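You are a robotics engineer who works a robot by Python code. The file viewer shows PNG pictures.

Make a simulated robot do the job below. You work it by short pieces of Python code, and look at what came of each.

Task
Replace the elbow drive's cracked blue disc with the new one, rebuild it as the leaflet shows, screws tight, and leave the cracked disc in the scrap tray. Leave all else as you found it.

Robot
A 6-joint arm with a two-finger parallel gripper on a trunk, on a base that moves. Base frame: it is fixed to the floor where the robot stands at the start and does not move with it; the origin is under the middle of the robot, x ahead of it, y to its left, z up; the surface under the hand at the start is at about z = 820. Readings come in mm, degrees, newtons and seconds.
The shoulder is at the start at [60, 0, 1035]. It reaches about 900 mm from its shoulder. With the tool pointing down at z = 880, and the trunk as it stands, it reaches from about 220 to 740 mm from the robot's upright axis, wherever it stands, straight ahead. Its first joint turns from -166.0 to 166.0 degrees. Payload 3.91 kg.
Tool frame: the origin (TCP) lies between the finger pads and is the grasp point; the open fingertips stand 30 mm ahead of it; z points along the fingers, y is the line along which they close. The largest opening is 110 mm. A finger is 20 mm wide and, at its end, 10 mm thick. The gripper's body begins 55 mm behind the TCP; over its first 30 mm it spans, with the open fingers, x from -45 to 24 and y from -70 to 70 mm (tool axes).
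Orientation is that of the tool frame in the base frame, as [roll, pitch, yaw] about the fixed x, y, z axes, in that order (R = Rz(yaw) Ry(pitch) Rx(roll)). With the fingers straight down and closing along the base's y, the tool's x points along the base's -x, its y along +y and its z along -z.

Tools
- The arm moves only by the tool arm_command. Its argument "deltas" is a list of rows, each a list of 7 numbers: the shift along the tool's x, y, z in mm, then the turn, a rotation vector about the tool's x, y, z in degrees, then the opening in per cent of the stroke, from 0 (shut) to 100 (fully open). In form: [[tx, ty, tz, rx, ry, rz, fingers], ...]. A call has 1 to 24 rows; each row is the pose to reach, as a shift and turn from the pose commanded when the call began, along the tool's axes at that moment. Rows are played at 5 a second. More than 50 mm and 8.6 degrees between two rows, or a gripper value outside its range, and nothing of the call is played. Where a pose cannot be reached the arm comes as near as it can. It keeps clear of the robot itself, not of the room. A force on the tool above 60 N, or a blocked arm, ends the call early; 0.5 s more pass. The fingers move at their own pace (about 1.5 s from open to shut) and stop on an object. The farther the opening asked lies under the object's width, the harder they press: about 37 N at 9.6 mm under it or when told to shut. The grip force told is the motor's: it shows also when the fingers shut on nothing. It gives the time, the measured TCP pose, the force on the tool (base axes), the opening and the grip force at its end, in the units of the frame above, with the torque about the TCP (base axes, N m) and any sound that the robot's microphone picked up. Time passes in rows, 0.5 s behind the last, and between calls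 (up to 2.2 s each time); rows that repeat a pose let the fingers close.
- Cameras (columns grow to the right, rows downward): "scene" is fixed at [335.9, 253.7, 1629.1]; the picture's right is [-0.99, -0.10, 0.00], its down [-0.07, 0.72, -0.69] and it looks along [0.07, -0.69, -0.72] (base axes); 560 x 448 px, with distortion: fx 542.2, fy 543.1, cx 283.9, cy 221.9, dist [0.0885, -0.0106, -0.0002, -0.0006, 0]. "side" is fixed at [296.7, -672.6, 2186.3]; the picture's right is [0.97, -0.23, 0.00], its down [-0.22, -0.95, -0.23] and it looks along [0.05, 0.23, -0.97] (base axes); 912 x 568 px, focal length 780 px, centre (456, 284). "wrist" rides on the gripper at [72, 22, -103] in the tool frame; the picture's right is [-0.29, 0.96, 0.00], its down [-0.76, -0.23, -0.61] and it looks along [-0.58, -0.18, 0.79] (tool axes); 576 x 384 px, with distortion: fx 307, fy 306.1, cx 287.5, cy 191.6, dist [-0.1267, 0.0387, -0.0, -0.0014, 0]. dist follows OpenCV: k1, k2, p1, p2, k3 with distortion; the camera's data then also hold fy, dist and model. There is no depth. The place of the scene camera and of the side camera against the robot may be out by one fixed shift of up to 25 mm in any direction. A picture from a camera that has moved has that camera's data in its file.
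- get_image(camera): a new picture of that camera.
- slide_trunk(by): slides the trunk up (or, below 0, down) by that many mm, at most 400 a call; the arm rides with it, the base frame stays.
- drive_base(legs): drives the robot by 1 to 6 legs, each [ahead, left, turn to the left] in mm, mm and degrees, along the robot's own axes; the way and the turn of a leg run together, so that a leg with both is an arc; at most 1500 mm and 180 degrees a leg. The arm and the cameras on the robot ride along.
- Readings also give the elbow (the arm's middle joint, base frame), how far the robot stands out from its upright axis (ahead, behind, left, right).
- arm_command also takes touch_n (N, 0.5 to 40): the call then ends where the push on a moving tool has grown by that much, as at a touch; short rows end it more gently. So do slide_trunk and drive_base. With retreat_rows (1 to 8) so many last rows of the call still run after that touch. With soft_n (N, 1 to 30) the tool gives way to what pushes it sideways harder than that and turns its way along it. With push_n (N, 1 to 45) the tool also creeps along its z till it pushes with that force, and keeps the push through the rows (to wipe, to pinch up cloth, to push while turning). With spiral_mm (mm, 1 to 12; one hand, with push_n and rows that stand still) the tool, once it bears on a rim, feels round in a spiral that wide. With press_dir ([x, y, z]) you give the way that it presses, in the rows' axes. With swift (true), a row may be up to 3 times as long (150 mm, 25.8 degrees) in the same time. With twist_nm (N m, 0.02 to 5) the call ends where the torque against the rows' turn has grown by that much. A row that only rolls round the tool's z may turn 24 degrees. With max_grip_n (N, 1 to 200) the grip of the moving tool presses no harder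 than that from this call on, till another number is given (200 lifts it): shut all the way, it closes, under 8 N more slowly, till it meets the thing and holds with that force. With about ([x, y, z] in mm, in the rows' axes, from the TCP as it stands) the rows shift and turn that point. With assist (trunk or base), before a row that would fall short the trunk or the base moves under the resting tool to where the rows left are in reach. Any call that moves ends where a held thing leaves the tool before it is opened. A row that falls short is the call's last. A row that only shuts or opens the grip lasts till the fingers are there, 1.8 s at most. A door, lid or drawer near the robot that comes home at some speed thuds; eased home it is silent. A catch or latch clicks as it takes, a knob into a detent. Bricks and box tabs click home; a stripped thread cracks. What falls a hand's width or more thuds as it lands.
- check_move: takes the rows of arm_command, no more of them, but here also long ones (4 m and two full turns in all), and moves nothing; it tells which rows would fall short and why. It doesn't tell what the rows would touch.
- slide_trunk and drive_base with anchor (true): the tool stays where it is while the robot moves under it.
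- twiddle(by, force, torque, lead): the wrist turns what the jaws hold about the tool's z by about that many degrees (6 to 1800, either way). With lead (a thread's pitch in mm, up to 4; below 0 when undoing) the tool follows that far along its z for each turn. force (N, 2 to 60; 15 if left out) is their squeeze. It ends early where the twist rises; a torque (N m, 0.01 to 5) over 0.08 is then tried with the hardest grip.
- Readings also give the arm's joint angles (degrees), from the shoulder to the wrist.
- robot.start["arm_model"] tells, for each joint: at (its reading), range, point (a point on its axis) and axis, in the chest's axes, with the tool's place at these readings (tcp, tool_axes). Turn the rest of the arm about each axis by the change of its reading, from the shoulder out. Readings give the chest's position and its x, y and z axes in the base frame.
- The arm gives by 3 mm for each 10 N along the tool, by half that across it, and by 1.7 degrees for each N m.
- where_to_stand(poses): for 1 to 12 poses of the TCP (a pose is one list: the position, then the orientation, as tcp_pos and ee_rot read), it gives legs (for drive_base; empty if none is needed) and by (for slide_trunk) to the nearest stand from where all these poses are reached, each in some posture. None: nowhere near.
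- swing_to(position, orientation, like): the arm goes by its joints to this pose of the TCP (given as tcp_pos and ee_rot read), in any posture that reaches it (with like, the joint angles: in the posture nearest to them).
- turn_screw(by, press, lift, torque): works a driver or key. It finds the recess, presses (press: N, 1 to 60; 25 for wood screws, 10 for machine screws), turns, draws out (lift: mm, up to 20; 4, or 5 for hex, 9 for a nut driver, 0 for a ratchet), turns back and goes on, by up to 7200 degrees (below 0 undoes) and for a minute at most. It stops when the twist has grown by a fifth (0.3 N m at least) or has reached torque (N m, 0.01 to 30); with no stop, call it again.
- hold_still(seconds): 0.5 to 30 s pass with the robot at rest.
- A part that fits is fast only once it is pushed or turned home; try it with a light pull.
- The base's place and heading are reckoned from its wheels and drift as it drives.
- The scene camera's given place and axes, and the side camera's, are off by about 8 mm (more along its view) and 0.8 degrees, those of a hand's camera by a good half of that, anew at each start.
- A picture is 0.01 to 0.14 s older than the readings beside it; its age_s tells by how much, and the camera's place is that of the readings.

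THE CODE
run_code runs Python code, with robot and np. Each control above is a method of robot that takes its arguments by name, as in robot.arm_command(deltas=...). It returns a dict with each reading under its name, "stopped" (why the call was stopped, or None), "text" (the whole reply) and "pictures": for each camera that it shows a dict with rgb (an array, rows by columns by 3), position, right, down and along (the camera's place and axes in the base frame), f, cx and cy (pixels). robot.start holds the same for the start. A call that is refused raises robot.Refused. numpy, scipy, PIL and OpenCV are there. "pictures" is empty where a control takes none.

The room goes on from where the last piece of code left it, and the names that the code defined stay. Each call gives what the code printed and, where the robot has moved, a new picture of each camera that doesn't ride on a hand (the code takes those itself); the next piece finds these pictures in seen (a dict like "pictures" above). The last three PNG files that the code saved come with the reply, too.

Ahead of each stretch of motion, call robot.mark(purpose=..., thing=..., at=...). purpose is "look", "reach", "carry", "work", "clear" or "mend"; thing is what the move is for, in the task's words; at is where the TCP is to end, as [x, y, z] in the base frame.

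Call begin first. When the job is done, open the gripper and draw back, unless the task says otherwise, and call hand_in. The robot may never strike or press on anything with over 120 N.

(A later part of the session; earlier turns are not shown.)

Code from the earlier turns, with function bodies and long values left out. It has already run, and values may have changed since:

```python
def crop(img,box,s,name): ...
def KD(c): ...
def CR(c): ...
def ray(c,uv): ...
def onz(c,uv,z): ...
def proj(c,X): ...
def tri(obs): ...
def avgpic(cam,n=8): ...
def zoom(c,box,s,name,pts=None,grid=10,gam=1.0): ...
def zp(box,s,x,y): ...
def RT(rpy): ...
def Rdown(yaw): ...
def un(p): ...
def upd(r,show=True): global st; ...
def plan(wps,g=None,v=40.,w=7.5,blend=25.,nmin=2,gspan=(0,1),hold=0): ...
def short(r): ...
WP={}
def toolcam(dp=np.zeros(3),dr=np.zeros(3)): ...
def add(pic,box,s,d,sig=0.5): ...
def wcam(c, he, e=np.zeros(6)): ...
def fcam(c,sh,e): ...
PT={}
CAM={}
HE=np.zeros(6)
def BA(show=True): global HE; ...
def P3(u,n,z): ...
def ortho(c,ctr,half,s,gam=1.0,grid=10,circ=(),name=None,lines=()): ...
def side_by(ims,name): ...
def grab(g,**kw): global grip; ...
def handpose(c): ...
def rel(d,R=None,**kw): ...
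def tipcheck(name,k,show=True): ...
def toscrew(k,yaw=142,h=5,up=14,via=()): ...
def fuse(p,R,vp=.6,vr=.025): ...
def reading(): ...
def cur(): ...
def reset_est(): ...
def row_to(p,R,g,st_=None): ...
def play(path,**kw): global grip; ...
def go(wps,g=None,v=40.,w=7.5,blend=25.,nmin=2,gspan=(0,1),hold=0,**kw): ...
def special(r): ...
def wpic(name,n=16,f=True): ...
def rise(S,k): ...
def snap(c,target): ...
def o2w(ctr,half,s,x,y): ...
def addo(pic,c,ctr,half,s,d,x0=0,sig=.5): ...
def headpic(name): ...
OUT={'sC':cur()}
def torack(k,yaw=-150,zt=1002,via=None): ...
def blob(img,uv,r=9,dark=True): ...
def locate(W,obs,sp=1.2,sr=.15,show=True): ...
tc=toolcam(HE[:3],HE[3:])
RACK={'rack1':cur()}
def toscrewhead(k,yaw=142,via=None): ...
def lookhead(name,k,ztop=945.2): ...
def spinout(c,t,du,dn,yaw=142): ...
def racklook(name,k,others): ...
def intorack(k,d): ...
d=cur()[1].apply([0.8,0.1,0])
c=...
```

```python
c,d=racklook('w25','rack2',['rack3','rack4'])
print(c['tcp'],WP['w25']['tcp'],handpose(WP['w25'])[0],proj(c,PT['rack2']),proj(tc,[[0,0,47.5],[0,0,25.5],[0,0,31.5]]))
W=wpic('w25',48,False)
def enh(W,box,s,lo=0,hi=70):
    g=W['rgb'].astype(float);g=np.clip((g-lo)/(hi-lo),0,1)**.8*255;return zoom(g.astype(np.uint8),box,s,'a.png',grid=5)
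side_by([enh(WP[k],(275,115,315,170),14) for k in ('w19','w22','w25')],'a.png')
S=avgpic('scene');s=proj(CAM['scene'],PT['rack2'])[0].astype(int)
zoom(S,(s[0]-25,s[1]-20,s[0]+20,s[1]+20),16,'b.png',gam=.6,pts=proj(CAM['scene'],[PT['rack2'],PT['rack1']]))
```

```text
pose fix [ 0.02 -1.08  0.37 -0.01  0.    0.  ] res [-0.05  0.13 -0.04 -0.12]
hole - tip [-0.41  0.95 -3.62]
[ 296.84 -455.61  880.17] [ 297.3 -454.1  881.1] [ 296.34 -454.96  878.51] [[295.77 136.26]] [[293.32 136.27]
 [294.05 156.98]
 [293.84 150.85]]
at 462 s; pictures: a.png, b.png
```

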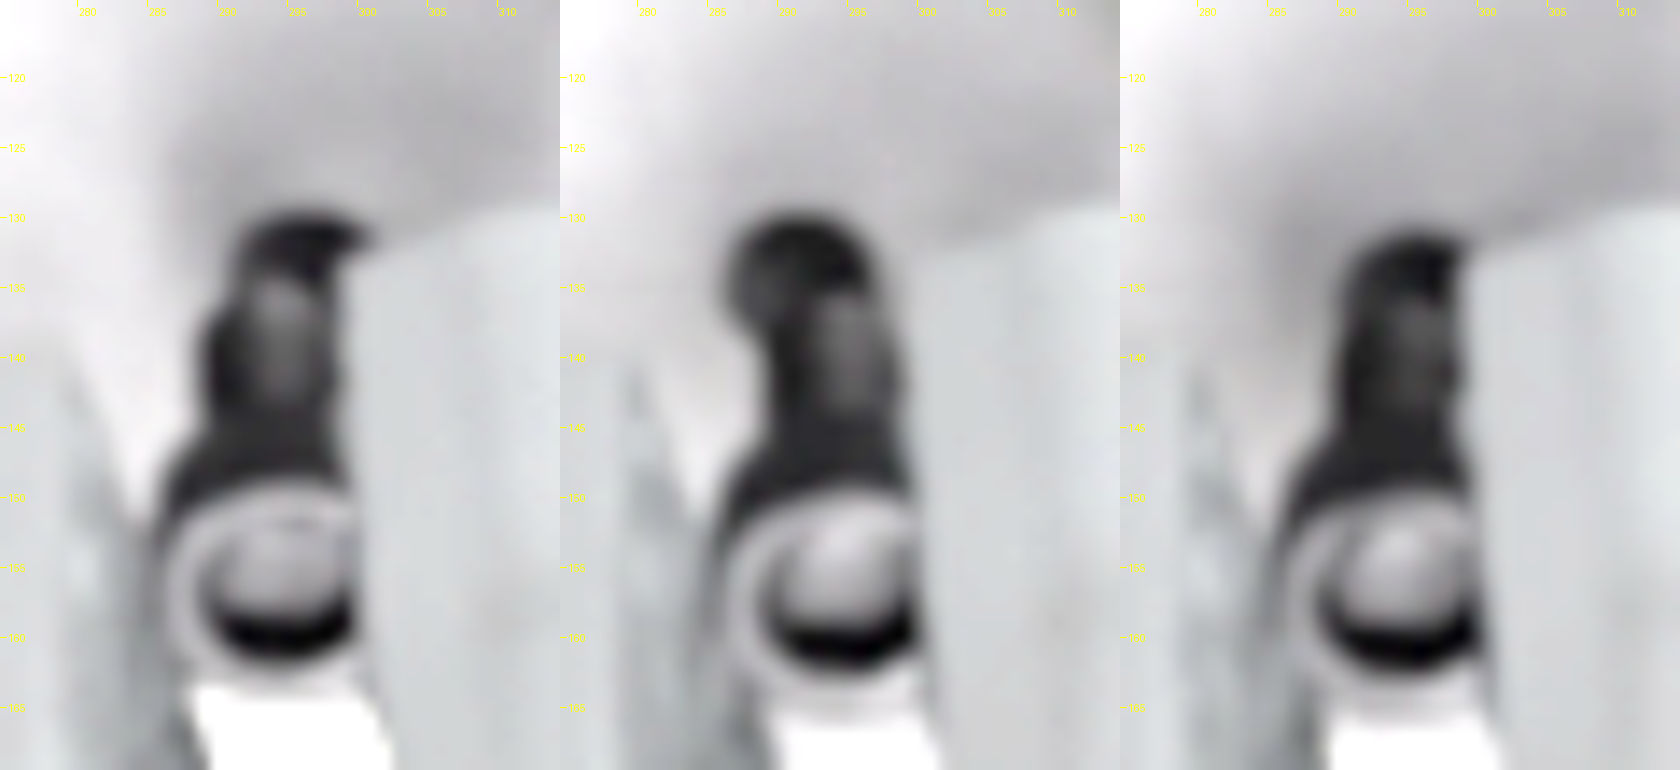

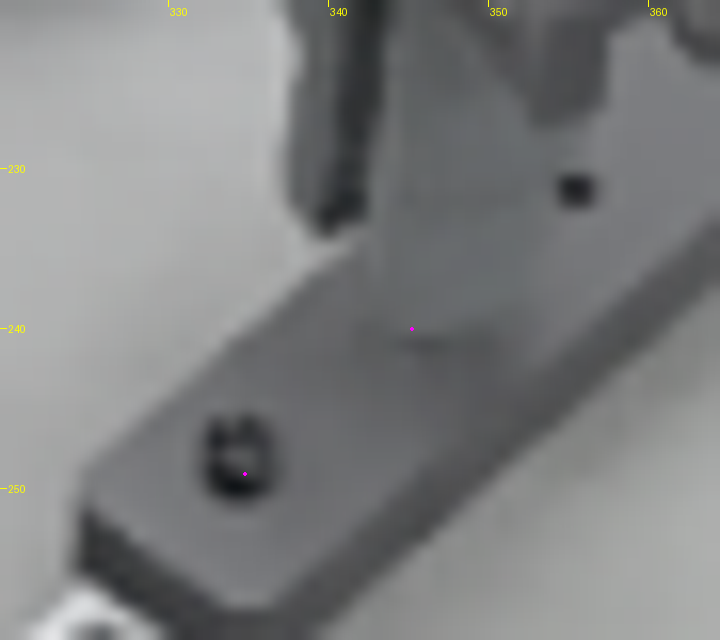

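```python
p,R=cur();grip=0.
go([(p+[0,0,1.5],None),(p+R.apply([1.2,0.6,0])+[0,0,1.5],None)],blend=0)
def seat(push=5,sp=3,n=6,**kw):
    r=robot.arm_command(deltas=[[0,0,0,0,0,0,grip]]*n,push_n=push,spiral_mm=sp,**kw);return special(r)
r=seat()
```

```text
t 463.1 tcp [295.3, -454.2, 881.4] [-179.9, 0.2, -149.9] F [0.2, 0.4, -0.1] M [0.03, 0.02, -0.01] gap 8.6 19.9 J [28.1, 39.8, 0.0, 92.1, 0.2, 47.9, -95.3] stopped: None
   > joints allow a turn about the tool's z of: [260.0, -70.0]
   reading-aim [-0.16  0.19 -0.4 ] [ 0.04  0.03 -0.01]
t 470.1 tcp [295.5, -455.1, 865.6] [179.5, -0.1, -149.5] F [-2.7, 1.7, 1.1] M [0.01, 0.05, -0.03] gap 8.6 19.7 J [27.9, 42.0, 0.0, 91.7, -0.2, 46.8, -95.2] stopped: stopped in row 6: it sank and bears again, or is held from two sides; the commanded pose is now the measured one
   > mean force: [-0.14, -0.01, 3.39]
   > joints allow a turn about the tool's z of: [260.0, -70.0]
   > the tool went since the first touch: [1.0, -0.3, 0.0]
   > stopped in row 6: it sank and bears again, or is held from two sides; the commanded pose is now the measured one
at 470 s; pictures: scene, side
```

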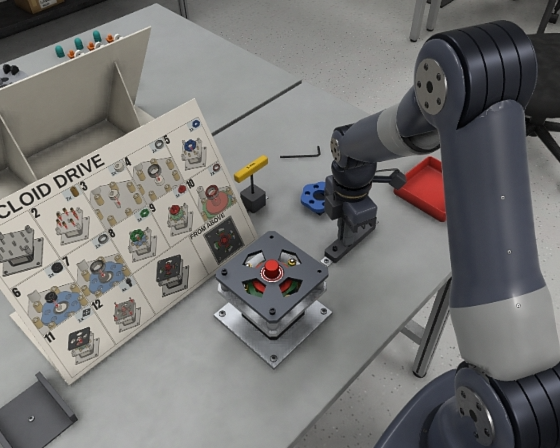

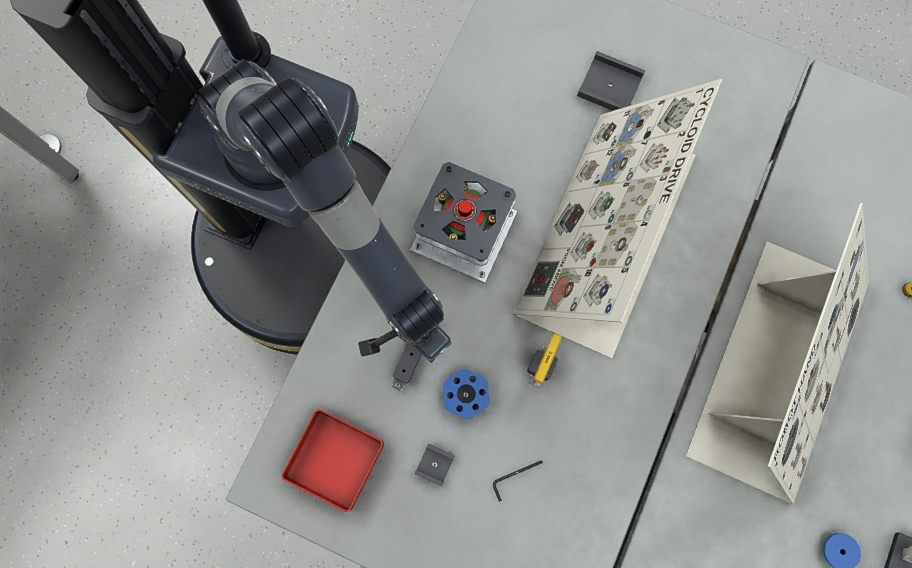

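```python
RACK['rack2']=cur();wpic('w26')
toscrewhead('sA',via=[(P3(-30,455,1003),Rdown(160))])
c,t=lookhead('w23','sA',946)
zoom(WP['w23'],(0,0,576,280),2.5,'b.png',grid=20,gam=.7)
```

```text
t 471.1 tcp [296.0, -455.4, 865.6] [179.5, -0.1, -149.5] F [-1.0, -0.4, 1.3] M [-0.04, 0.01, -0.01] gap 20.6 0.2 J [27.8, 42.0, 0.0, 91.7, -0.2, 46.7, -95.1] stopped: None
   > mean force: [-0.58, 0.35, 1.47]
   > joints allow a turn about the tool's z of: [260.0, -70.0]
t 474.9 tcp [411.6, -205.2, 984.0] [-179.8, 0.1, 142.0] F [-0.4, -0.3, 0.0] M [-0.02, 0.0, -0.01] gap 20.5 0.1 J [-10.8, 15.6, 0.0, 106.4, -0.2, 57.9, 11.8] stopped: None
   > joints allow a turn about the tool's z of: [160.0, -180.0]
   reading-aim [ 0.7   0.21 -1.  ] [-0.22  0.04 -0.  ]
hand [ 411.41 -204.74  984.54] est [ 411.4  -204.87  985.02]
at 475 s; pictures: scene, side, a.png, b.png
```

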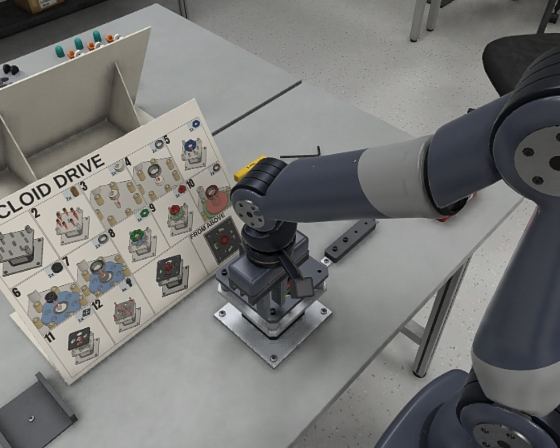

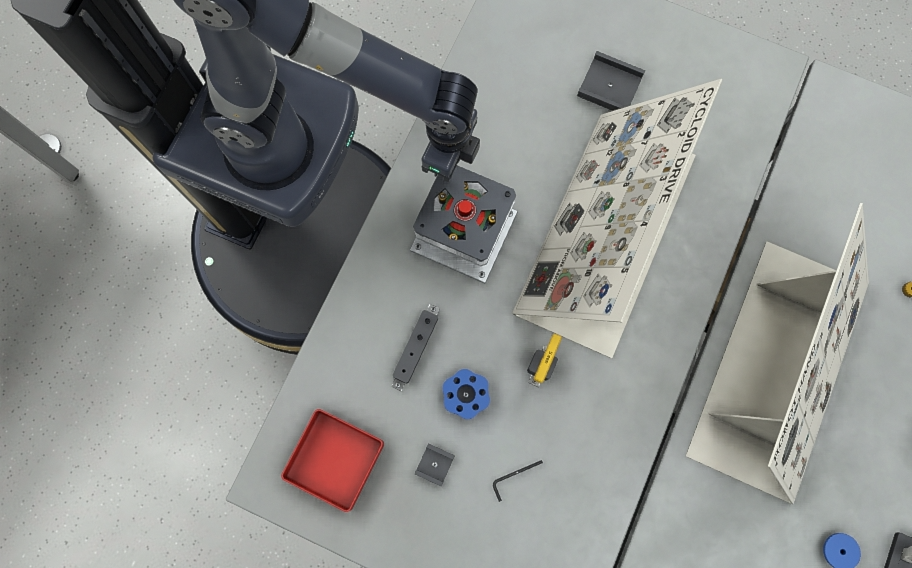

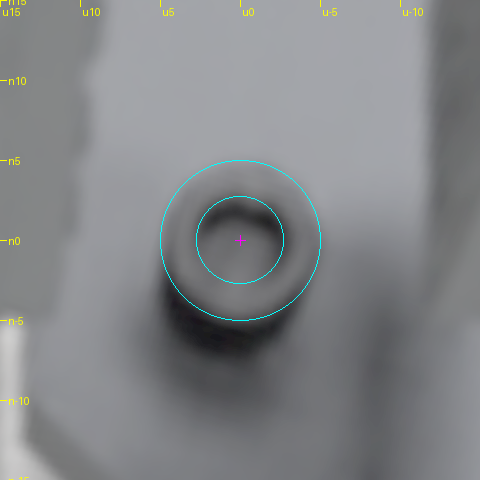

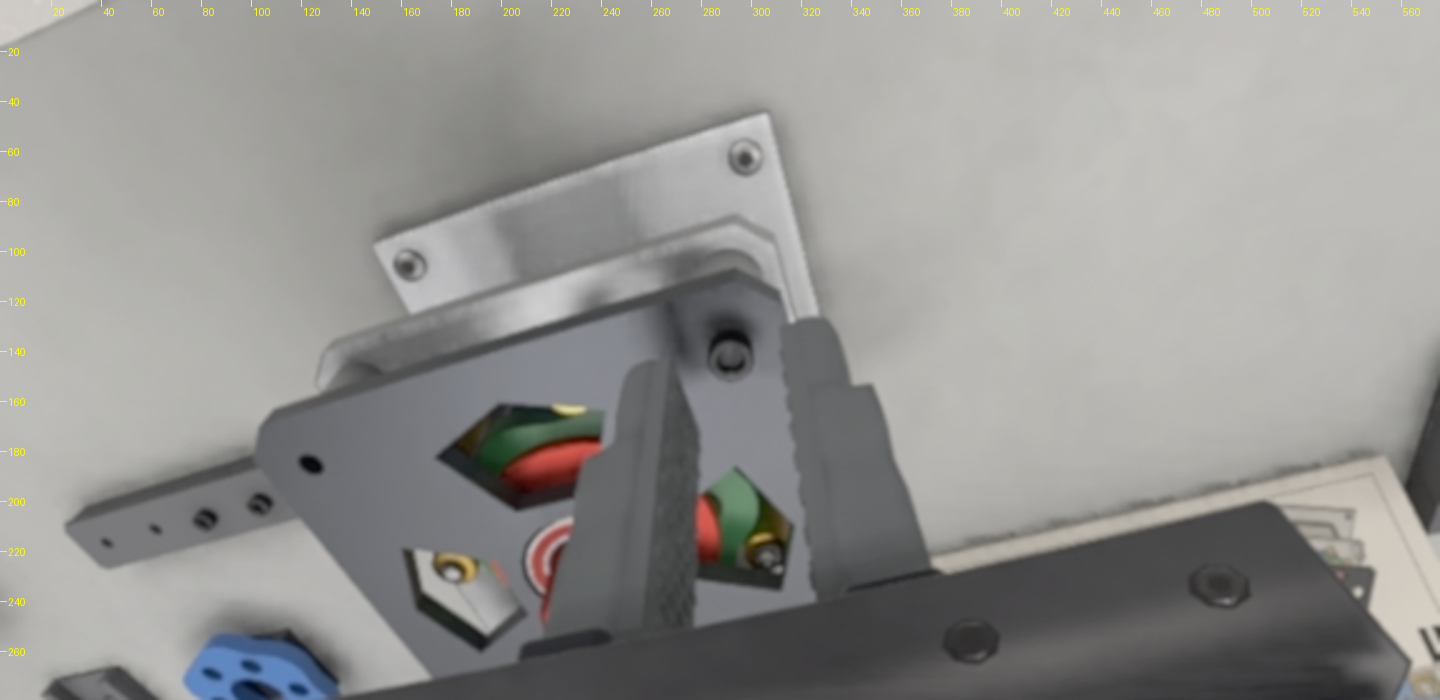

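```python
add('w23',(0,0),2.5,dict(footD=(409,265),footA=(745,157),rack3=(155,529),rack4=(106,543),wSir=(517,511),wLb=(736,466),wLa=(794,526),wLt=(782,590),holeD=(311,464)),.5)
r=spinout(c,t,0.0,-0.4)
if r['stopped'] and 'come off' in r['stopped']:
    grip=0.;OUT['sA']=cur();wpic('w27')
    STIP=np.array([0,0.3,47.3])
    torack('rack3',via=[(P3(-50,470,1002),Rdown(-110))])
    c,d=racklook('w28','rack3',['rack4'])
    side_by([enh(WP[k],(275,115,315,170),14) for k in ('w19','w25','w28')],'a.png');print(proj(c,PT['rack3']),c['tcp'])
```

```text
t 476.0 tcp [411.2, -206.4, 973.2] [-179.8, 0.1, 142.0] F [-0.6, 0.3, -1.0] M [-0.02, 0.04, 0.01] gap 20.5 0.0 J [-10.6, 16.7, 0.0, 107.5, -0.2, 55.6, 11.6] stopped: None
   > joints allow a turn about the tool's z of: [160.0, -180.0]
   reading-aim [ 0.64 -1.16 -0.04] [-0.22  0.04 -0.  ]
t 543.4 tcp [410.2, -205.4, 975.2] [180.0, -0.2, -57.5] F [0.4, 0.1, 0.5] M [-0.01, 0.0, 0.0] gap 15.6 0.1 J [-10.6, 16.4, 0.0, 107.5, -0.3, 56.0, -148.6] stopped: None
   > mean force: [0.26, -0.15, 0.21]
   > fingers rolled: -1060.0
   > strokes: 7
t 594.9 tcp [411.1, -203.5, 984.1] [179.4, -0.2, -56.8] F [-0.3, 0.2, -0.8] M [-0.03, 0.02, 0.0] gap 8.2 23.2 J [-11.1, 15.6, 0.0, 106.5, -0.7, 58.0, -148.7] stopped: it has come off its thread and is still held
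   > fingers rolled: -720.0
   > strokes: 5
   > stopped: it has come off its thread and is still held
t 598.7 tcp [277.7, -481.5, 884.4] [-180.0, 0.0, -149.9] F [0.4, -0.1, -0.6] M [-0.03, -0.01, 0.0] gap 8.2 23.7 J [31.4, 41.6, 0.0, 88.3, 0.1, 50.1, -98.5] stopped: None
   > joints allow a turn about the tool's z of: [270.0, -70.0]
   reading-aim [ 1.11 -1.99  0.4 ] [-0.  -0.   0.1]
pose fix [-0.31  0.22 -0.11  0.    0.   -0.  ] res [ 0.02 -0.02]
hole - tip [-0.73  1.84 -3.01]
[[297.3  133.32]] [ 277.42 -481.65  883.73]
at 599 s; pictures: scene, side, b.png, a.png
```

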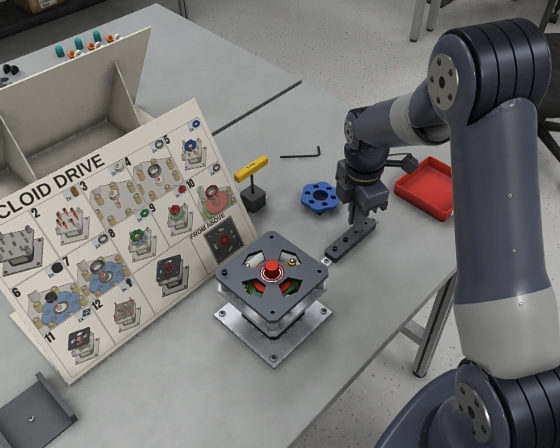

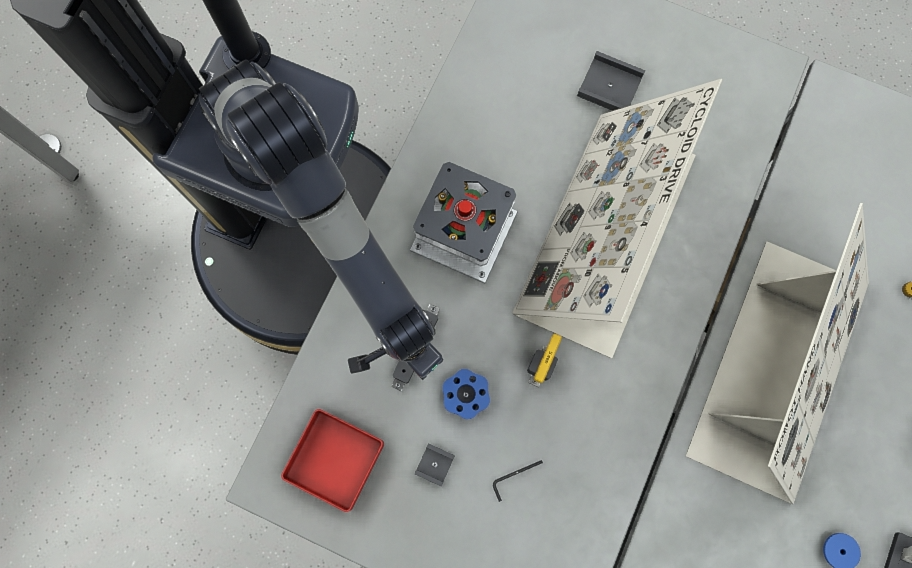

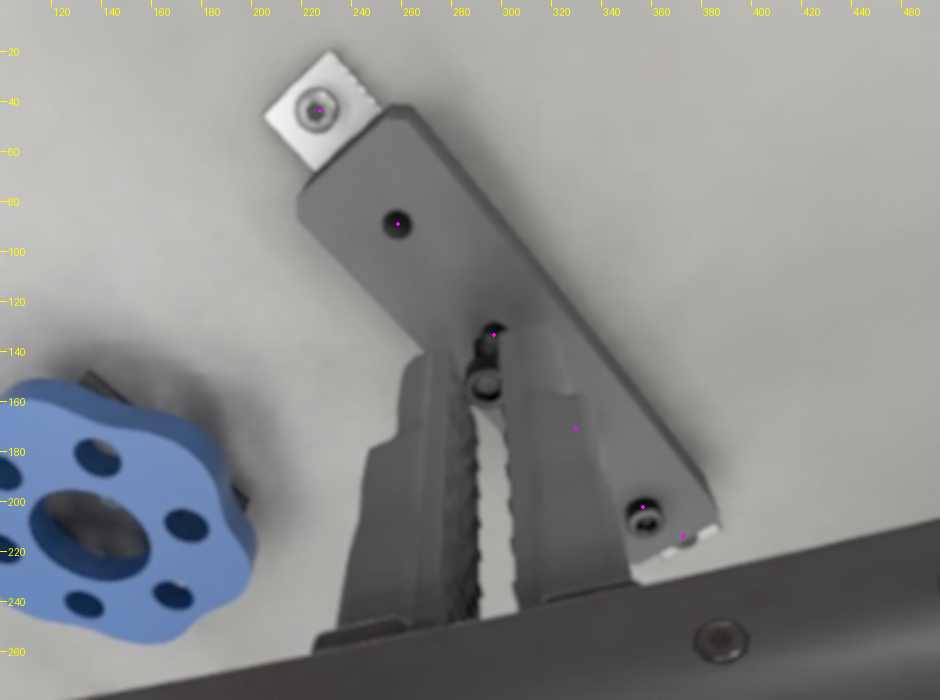

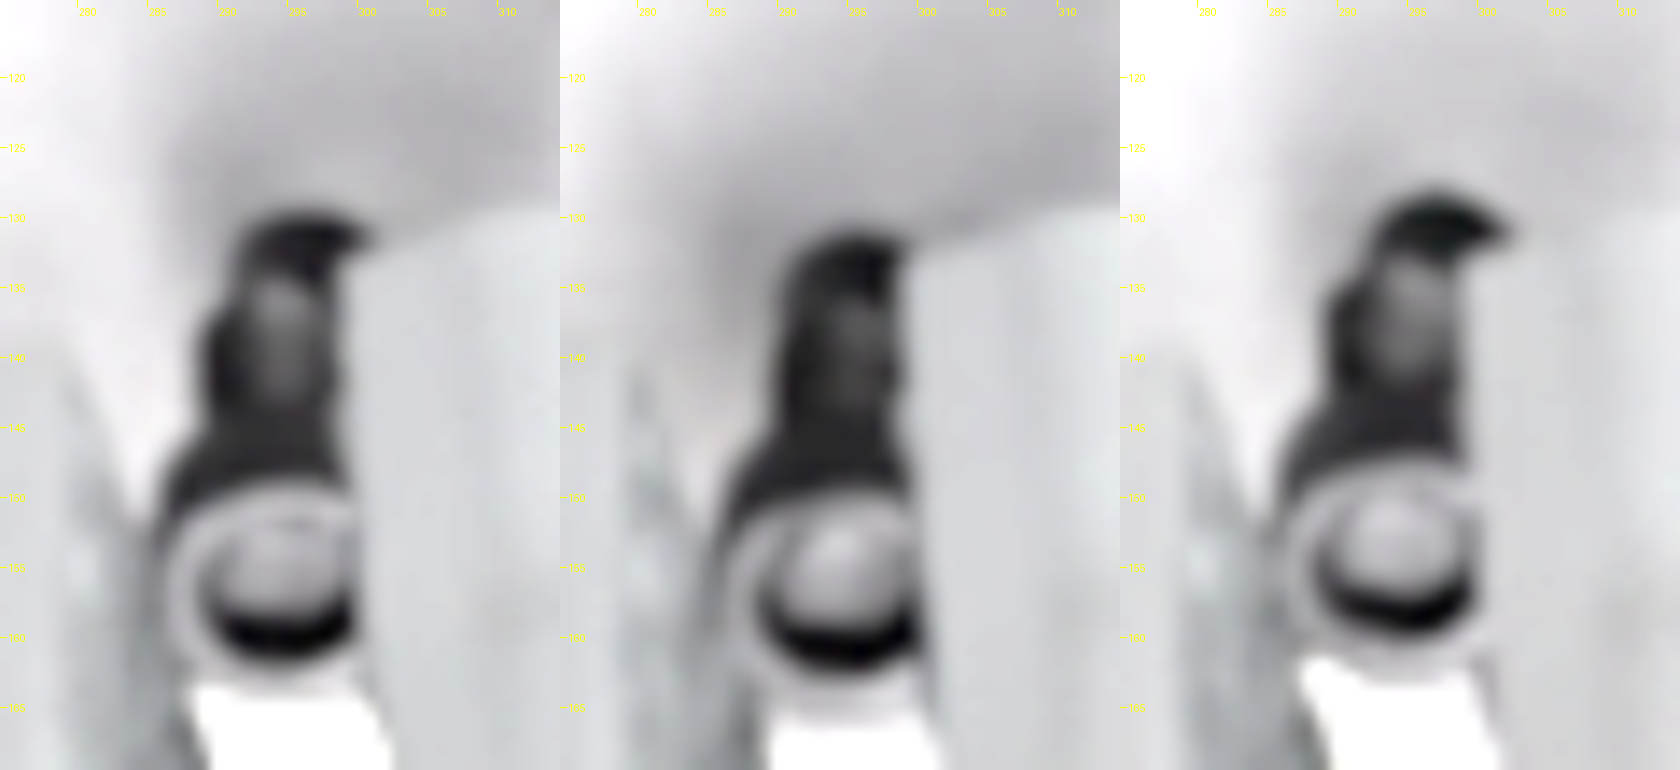

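```python
def pixmove(c,X,uv):
    """shift of the hand (level) that brings world point X to pixel uv"""
    return np.r_[(np.array(X)-onz(c,uv,X[2]))[:2],0]
d=pixmove(c,PT['rack3'],(294.0,132.8));print(d)
rel(d,nmin=1)
r=seat()
if r['tcp_pos'][2]<871:
    RACK['rack3']=cur()
    toscrewhead('sB',via=[(P3(-20,550,1005),Rdown(160))])
    c,t=lookhead('w29','sB',946)
    zoom(WP['w29'],(0,0,576,280),2.5,'b.png',grid=20,gam=.7)
```

```text
[-0.1   1.85  0.  ]
t 599.4 tcp [276.8, -478.2, 883.4] [180.0, 0.2, -149.8] F [0.9, -0.5, 0.2] M [-0.01, 0.02, 0.03] gap 8.2 23.1 J [31.4, 41.3, 0.0, 88.8, 0.1, 49.8, -98.5] stopped: None
   > joints allow a turn about the tool's z of: [270.0, -70.0]
   reading-aim [-0.35  0.73 -0.8 ] [ 0.07 -0.14  0.17]
t 604.9 tcp [276.0, -481.0, 866.8] [180.0, 0.1, -149.8] F [-1.0, 0.9, 2.1] M [-0.03, 0.02, -0.03] gap 8.2 23.3 J [31.6, 43.2, 0.0, 89.0, 0.1, 47.7, -98.7] stopped: stopped in row 6: it sank and bears again, or is held from two sides; the commanded pose is now the measured one
   > mean force: [-0.24, 0.3, 3.09]
   > joints allow a turn about the tool's z of: [270.0, -70.0]
   > the tool went since the first touch: [-2.0, -2.2, -14.2]
   > stopped in row 6: it sank and bears again, or is held from two sides; the commanded pose is now the measured one
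t 606.2 tcp [275.3, -481.2, 867.8] [180.0, 0.1, -149.8] F [0.7, 0.6, 1.1] M [0.05, -0.02, -0.03] gap 20.6 0.0 J [31.6, 43.1, 0.0, 89.1, 0.1, 47.8, -98.7] stopped: None
   > mean force: [0.1, -0.18, 0.29]
   > joints allow a turn about the tool's z of: [270.0, -70.0]
t 609.7 tcp [495.5, -268.8, 984.2] [-179.8, -0.1, 142.1] F [0.9, -0.2, 0.1] M [0.02, 0.04, -0.01] gap 20.6 0.2 J [-8.0, 29.8, 0.0, 86.7, -0.1, 63.6, 9.2] stopped: None
   > joints allow a turn about the tool's z of: [160.0, -180.0]
   reading-aim [-0.09  2.9  -0.8 ] [-0.1  0.2  0.1]
hand [ 495.44 -269.04  983.52] est [ 495.62 -269.74  984.3 ]
at 610 s; pictures: scene, side, a.png, b.png
```

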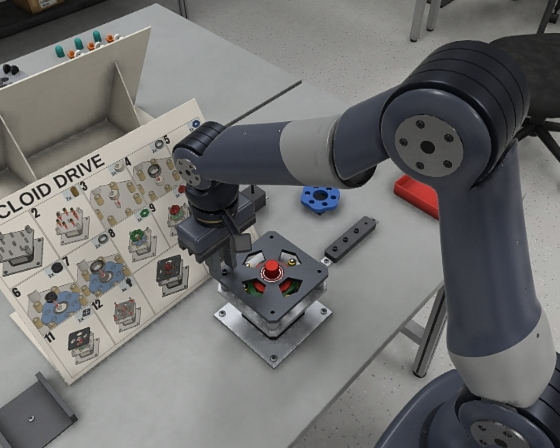

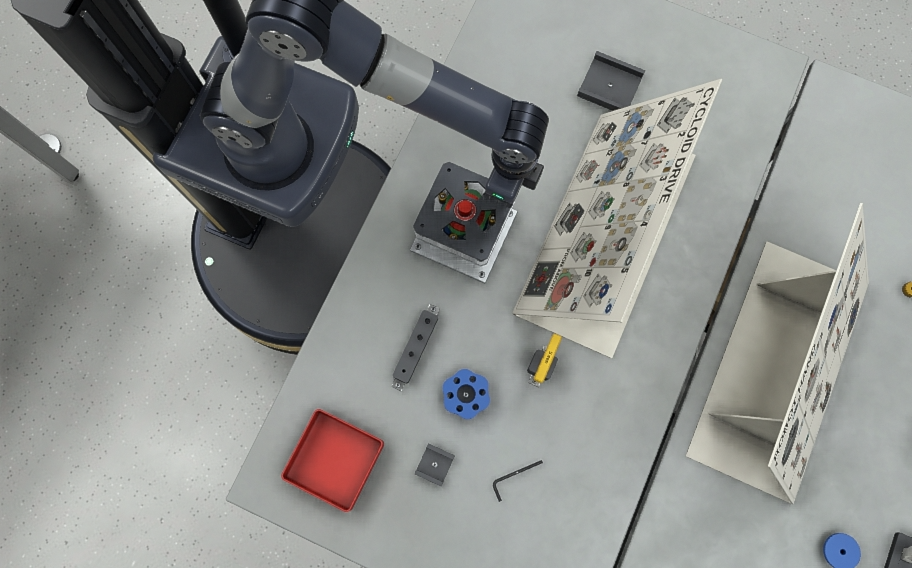

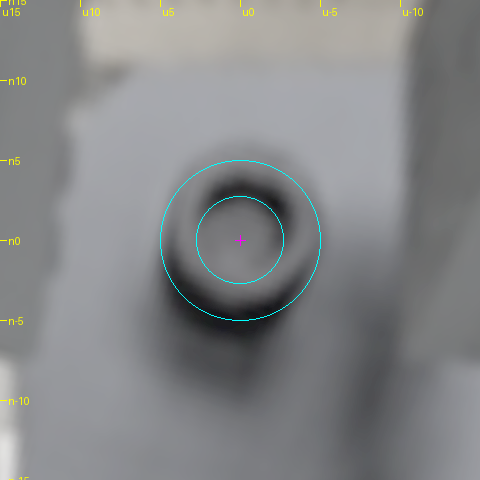

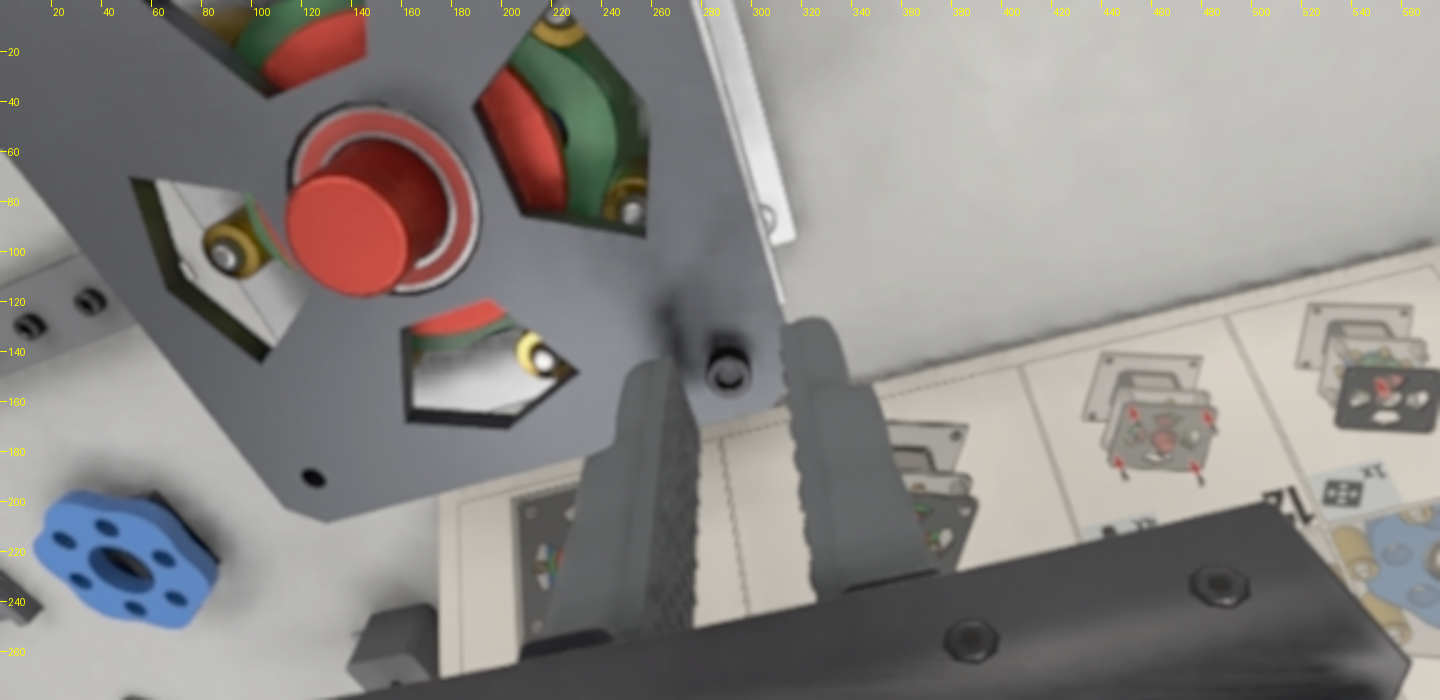

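```python
add('w29',(0,0),2.5,dict(wSir=(268,99),wRt=(262,365),wRa=(166,289),wNr=(405,423),wNa=(511,430),wNl=(580,371),wNil=(492,299),wNir=(400,329),wLt=(647,238),holeC=(313,477)),.5)
r=spinout(c,t,-0.3,0.9)
if r['stopped'] and 'come off' in r['stopped']:
    grip=0.;OUT['sB']=cur();wpic('w30')
    torack('rack4',zt=1006,via=[(P3(-30,550,1006),Rdown(-105))])
    c,d=racklook('w31','rack4',['rackbolt2'][:0])
    side_by([enh(WP[k],(275,115,315,170),14) for k in ('w19','w28','w31')],'a.png');print(proj(c,PT['rack4']),c['tcp'])
```

```text
t 610.8 tcp [496.1, -273.1, 973.5] [-179.8, -0.1, 142.1] F [0.0, 0.0, -0.3] M [-0.03, 0.01, -0.02] gap 20.6 0.0 J [-7.6, 31.0, 0.0, 86.9, -0.1, 62.2, 8.7] stopped: None
   > joints allow a turn about the tool's z of: [160.0, -180.0]
   reading-aim [-0.22  0.06  0.11] [-0.1  0.2  0.1]
t 680.1 tcp [495.9, -271.2, 977.3] [-180.0, 0.8, -57.1] F [-0.2, -0.2, 0.3] M [-0.01, 0.0, -0.03] gap 16.6 0.1 J [-7.5, 30.7, 0.0, 86.6, 0.4, 63.4, -152.6] stopped: None
   > mean force: [0.06, -0.14, -0.36]
   > fingers rolled: -1060.0
   > strokes: 7
t 719.1 tcp [496.3, -271.3, 986.2] [179.6, 1.4, -56.8] F [0.4, 0.8, 0.2] M [0.0, 0.01, 0.0] gap 7.6 25.6 J [-7.6, 30.4, 0.0, 85.4, 0.3, 65.6, -152.7] stopped: it has come off its thread and is still held
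   > fingers rolled: -540.0
   > strokes: 4
   > stopped: it has come off its thread and is still held
t 723.8 tcp [256.5, -506.2, 885.4] [-179.8, 0.2, -150.0] F [-0.1, 0.0, -0.3] M [0.0, 0.0, 0.03] gap 7.6 25.5 J [35.0, 43.2, 0.0, 84.8, 0.3, 51.8, -102.2] stopped: None
   > joints allow a turn about the tool's z of: [270.0, -70.0]
   reading-aim [-0.34 -1.53  1.4 ] [-0.07 -0.27 -0.  ]
hole - tip [ 0.3   1.6  -4.33]
[[296.4  133.76]] [ 256.45 -506.52  884.96]
at 724 s; pictures: scene, side, b.png, a.png
```

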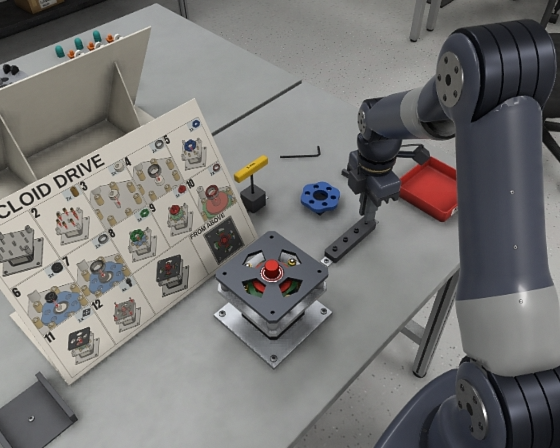

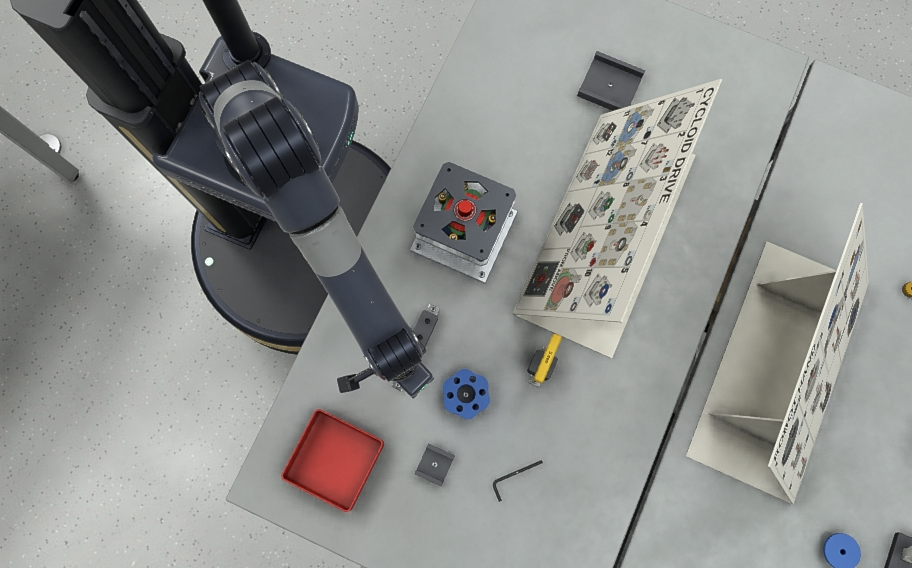

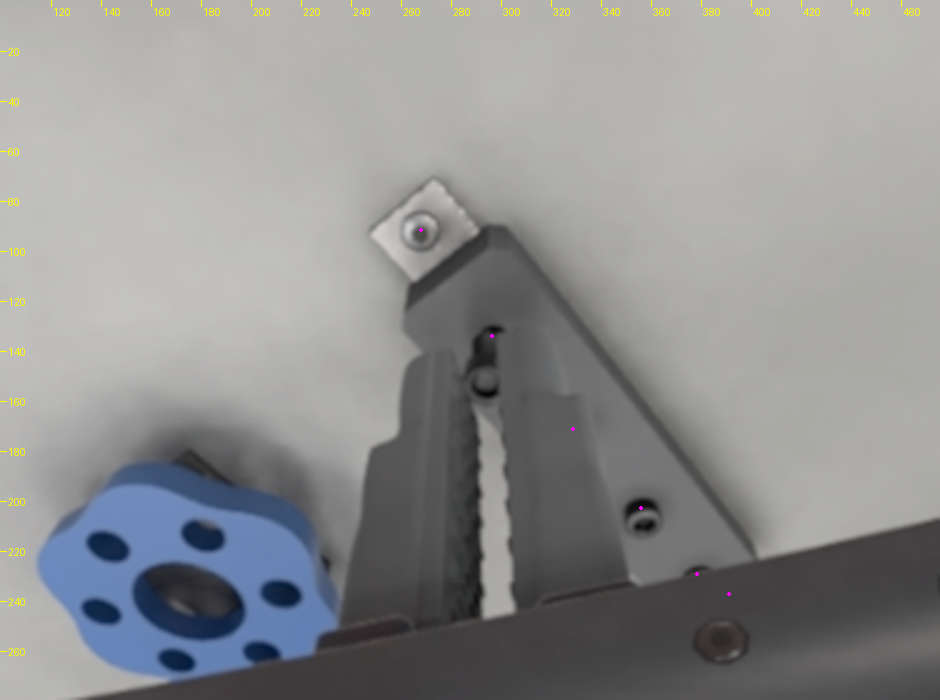

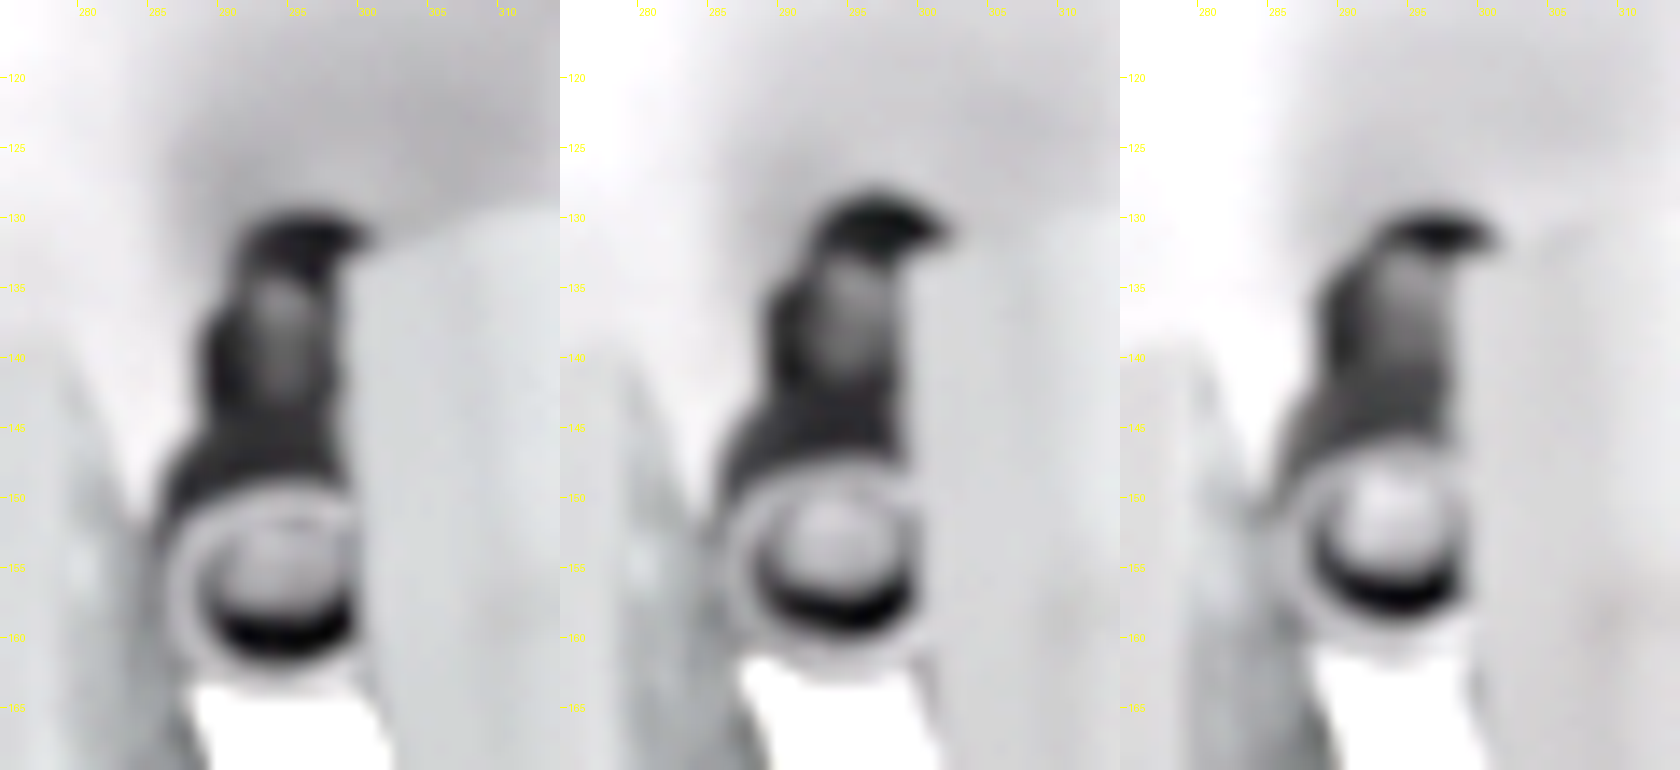

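```python
X=onz(c,(297,134.3),PT['rack4'][2]);d=pixmove(c,X,(293.5,132.8))*0.85;print(d)
p,R=cur()
path=[(p+d*f,R,grip) for f in (.3,.7,1,1)]+[(p+d-[0,0,h],R,grip) for h in (1.5,3.5,7,11,15,18,21)]
r=play(path,touch_n=3)
W=wpic('w32');enh(W,(275,115,315,170),14)
```

```text
[0.39 1.8  0.  ]
t 725.7 tcp [256.7, -503.3, 883.4] [-179.8, 0.2, -150.0] F [0.1, -0.2, 3.0] M [0.0, 0.02, -0.07] gap 7.6 25.4 J [34.7, 43.2, 0.0, 85.4, 0.2, 51.2, -101.9] stopped: stopped in row 7: the force on the tool changed by as much as was asked; the commanded pose now lies on the row's line, as far along as the tool got
   > joints allow a turn about the tool's z of: [270.0, -70.0]
   > stopped in row 7: the force on the tool changed by as much as was asked; the commanded pose now lies on the row's line, as far along as the tool got
at 726 s; pictures: scene, side, a.png
```

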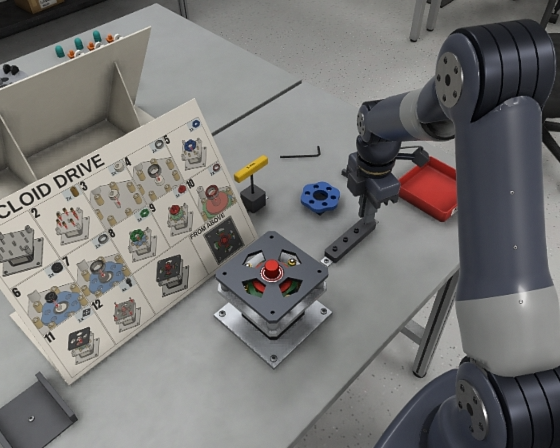

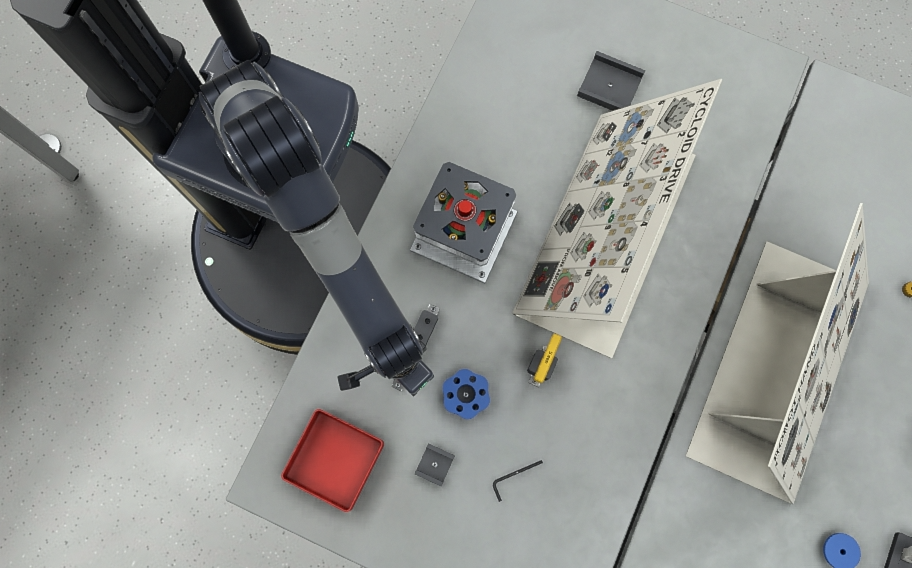

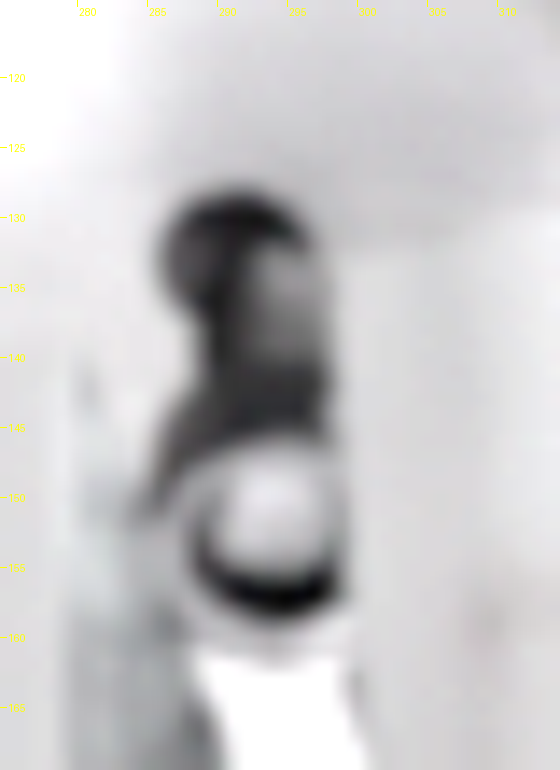

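```python
c=wcam(W,HE);X=onz(c,(291.2,132.7),c['tcp'][2]-50);d=pixmove(c,X,(293.3,133.5));print(d)
p,R=cur()
path=[(p+[0,0,2],R,grip)]+[(p+[0,0,2]+d*f,R,grip) for f in (.6,1,1)]+[(p+d-[0,0,h],R,grip) for h in (0,2,5,9,13,16,19)]
r=play(path,touch_n=3)
W=wpic('w33');enh(W,(275,115,315,170),14)
```

```text
[-0.21 -1.24  0.  ]
t 727.5 tcp [258.2, -504.0, 884.2] [-179.8, 0.2, -150.0] F [-0.1, -0.4, 0.4] M [0.0, 0.02, 0.01] gap 7.6 25.3 J [34.7, 43.2, 0.0, 85.3, 0.3, 51.4, -101.9] stopped: stopped in row 7: the force on the tool changed by as much as was asked; the commanded pose now lies on the row's line, as far along as the tool got
   > joints allow a turn about the tool's z of: [270.0, -70.0]
   > stopped in row 7: the force on the tool changed by as much as was asked; the commanded pose now lies on the row's line, as far along as the tool got
at 728 s; pictures: scene, side, a.png
```

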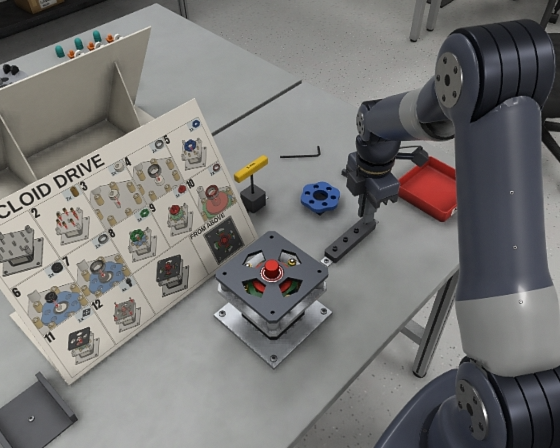

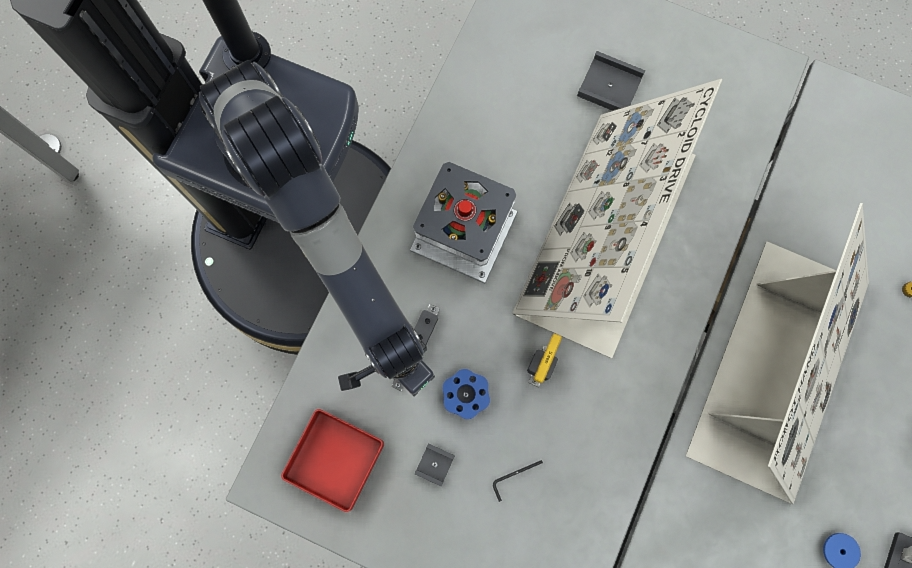

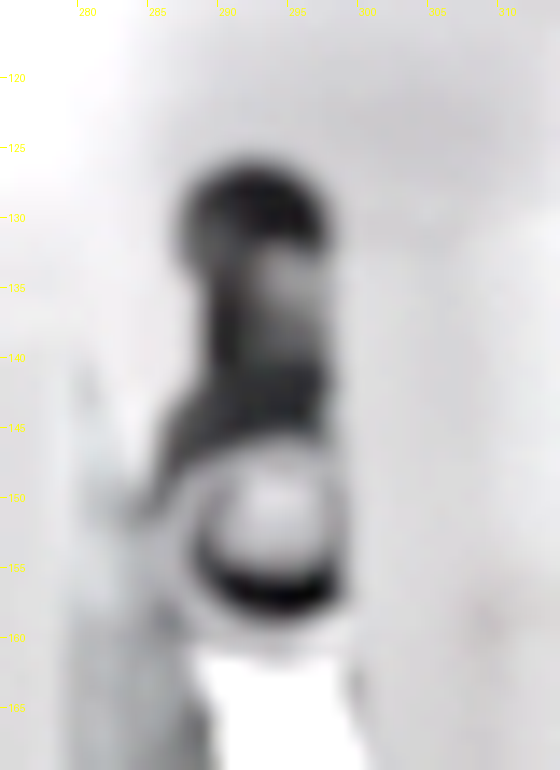

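```python
r=seat(push=4,sp=3)
W=wpic('w34');enh(W,(275,115,315,170),14)
```

```text
t 732.3 tcp [256.5, -503.6, 868.0] [-179.9, -0.5, -150.0] F [-0.6, 0.8, 1.3] M [-0.03, 0.0, -0.02] gap 7.6 25.2 J [34.5, 44.9, 0.0, 85.4, -0.6, 49.6, -101.2] stopped: stopped in row 6: it sank and bears again, or is held from two sides; the commanded pose is now the measured one
   > mean force: [-0.42, -0.27, 2.03]
   > joints allow a turn about the tool's z of: [270.0, -70.0]
   > the tool went since the first touch: [-0.7, -0.6, -14.0]
   > stopped in row 6: it sank and bears again, or is held from two sides; the commanded pose is now the measured one
at 732 s; pictures: scene, side, a.png
```

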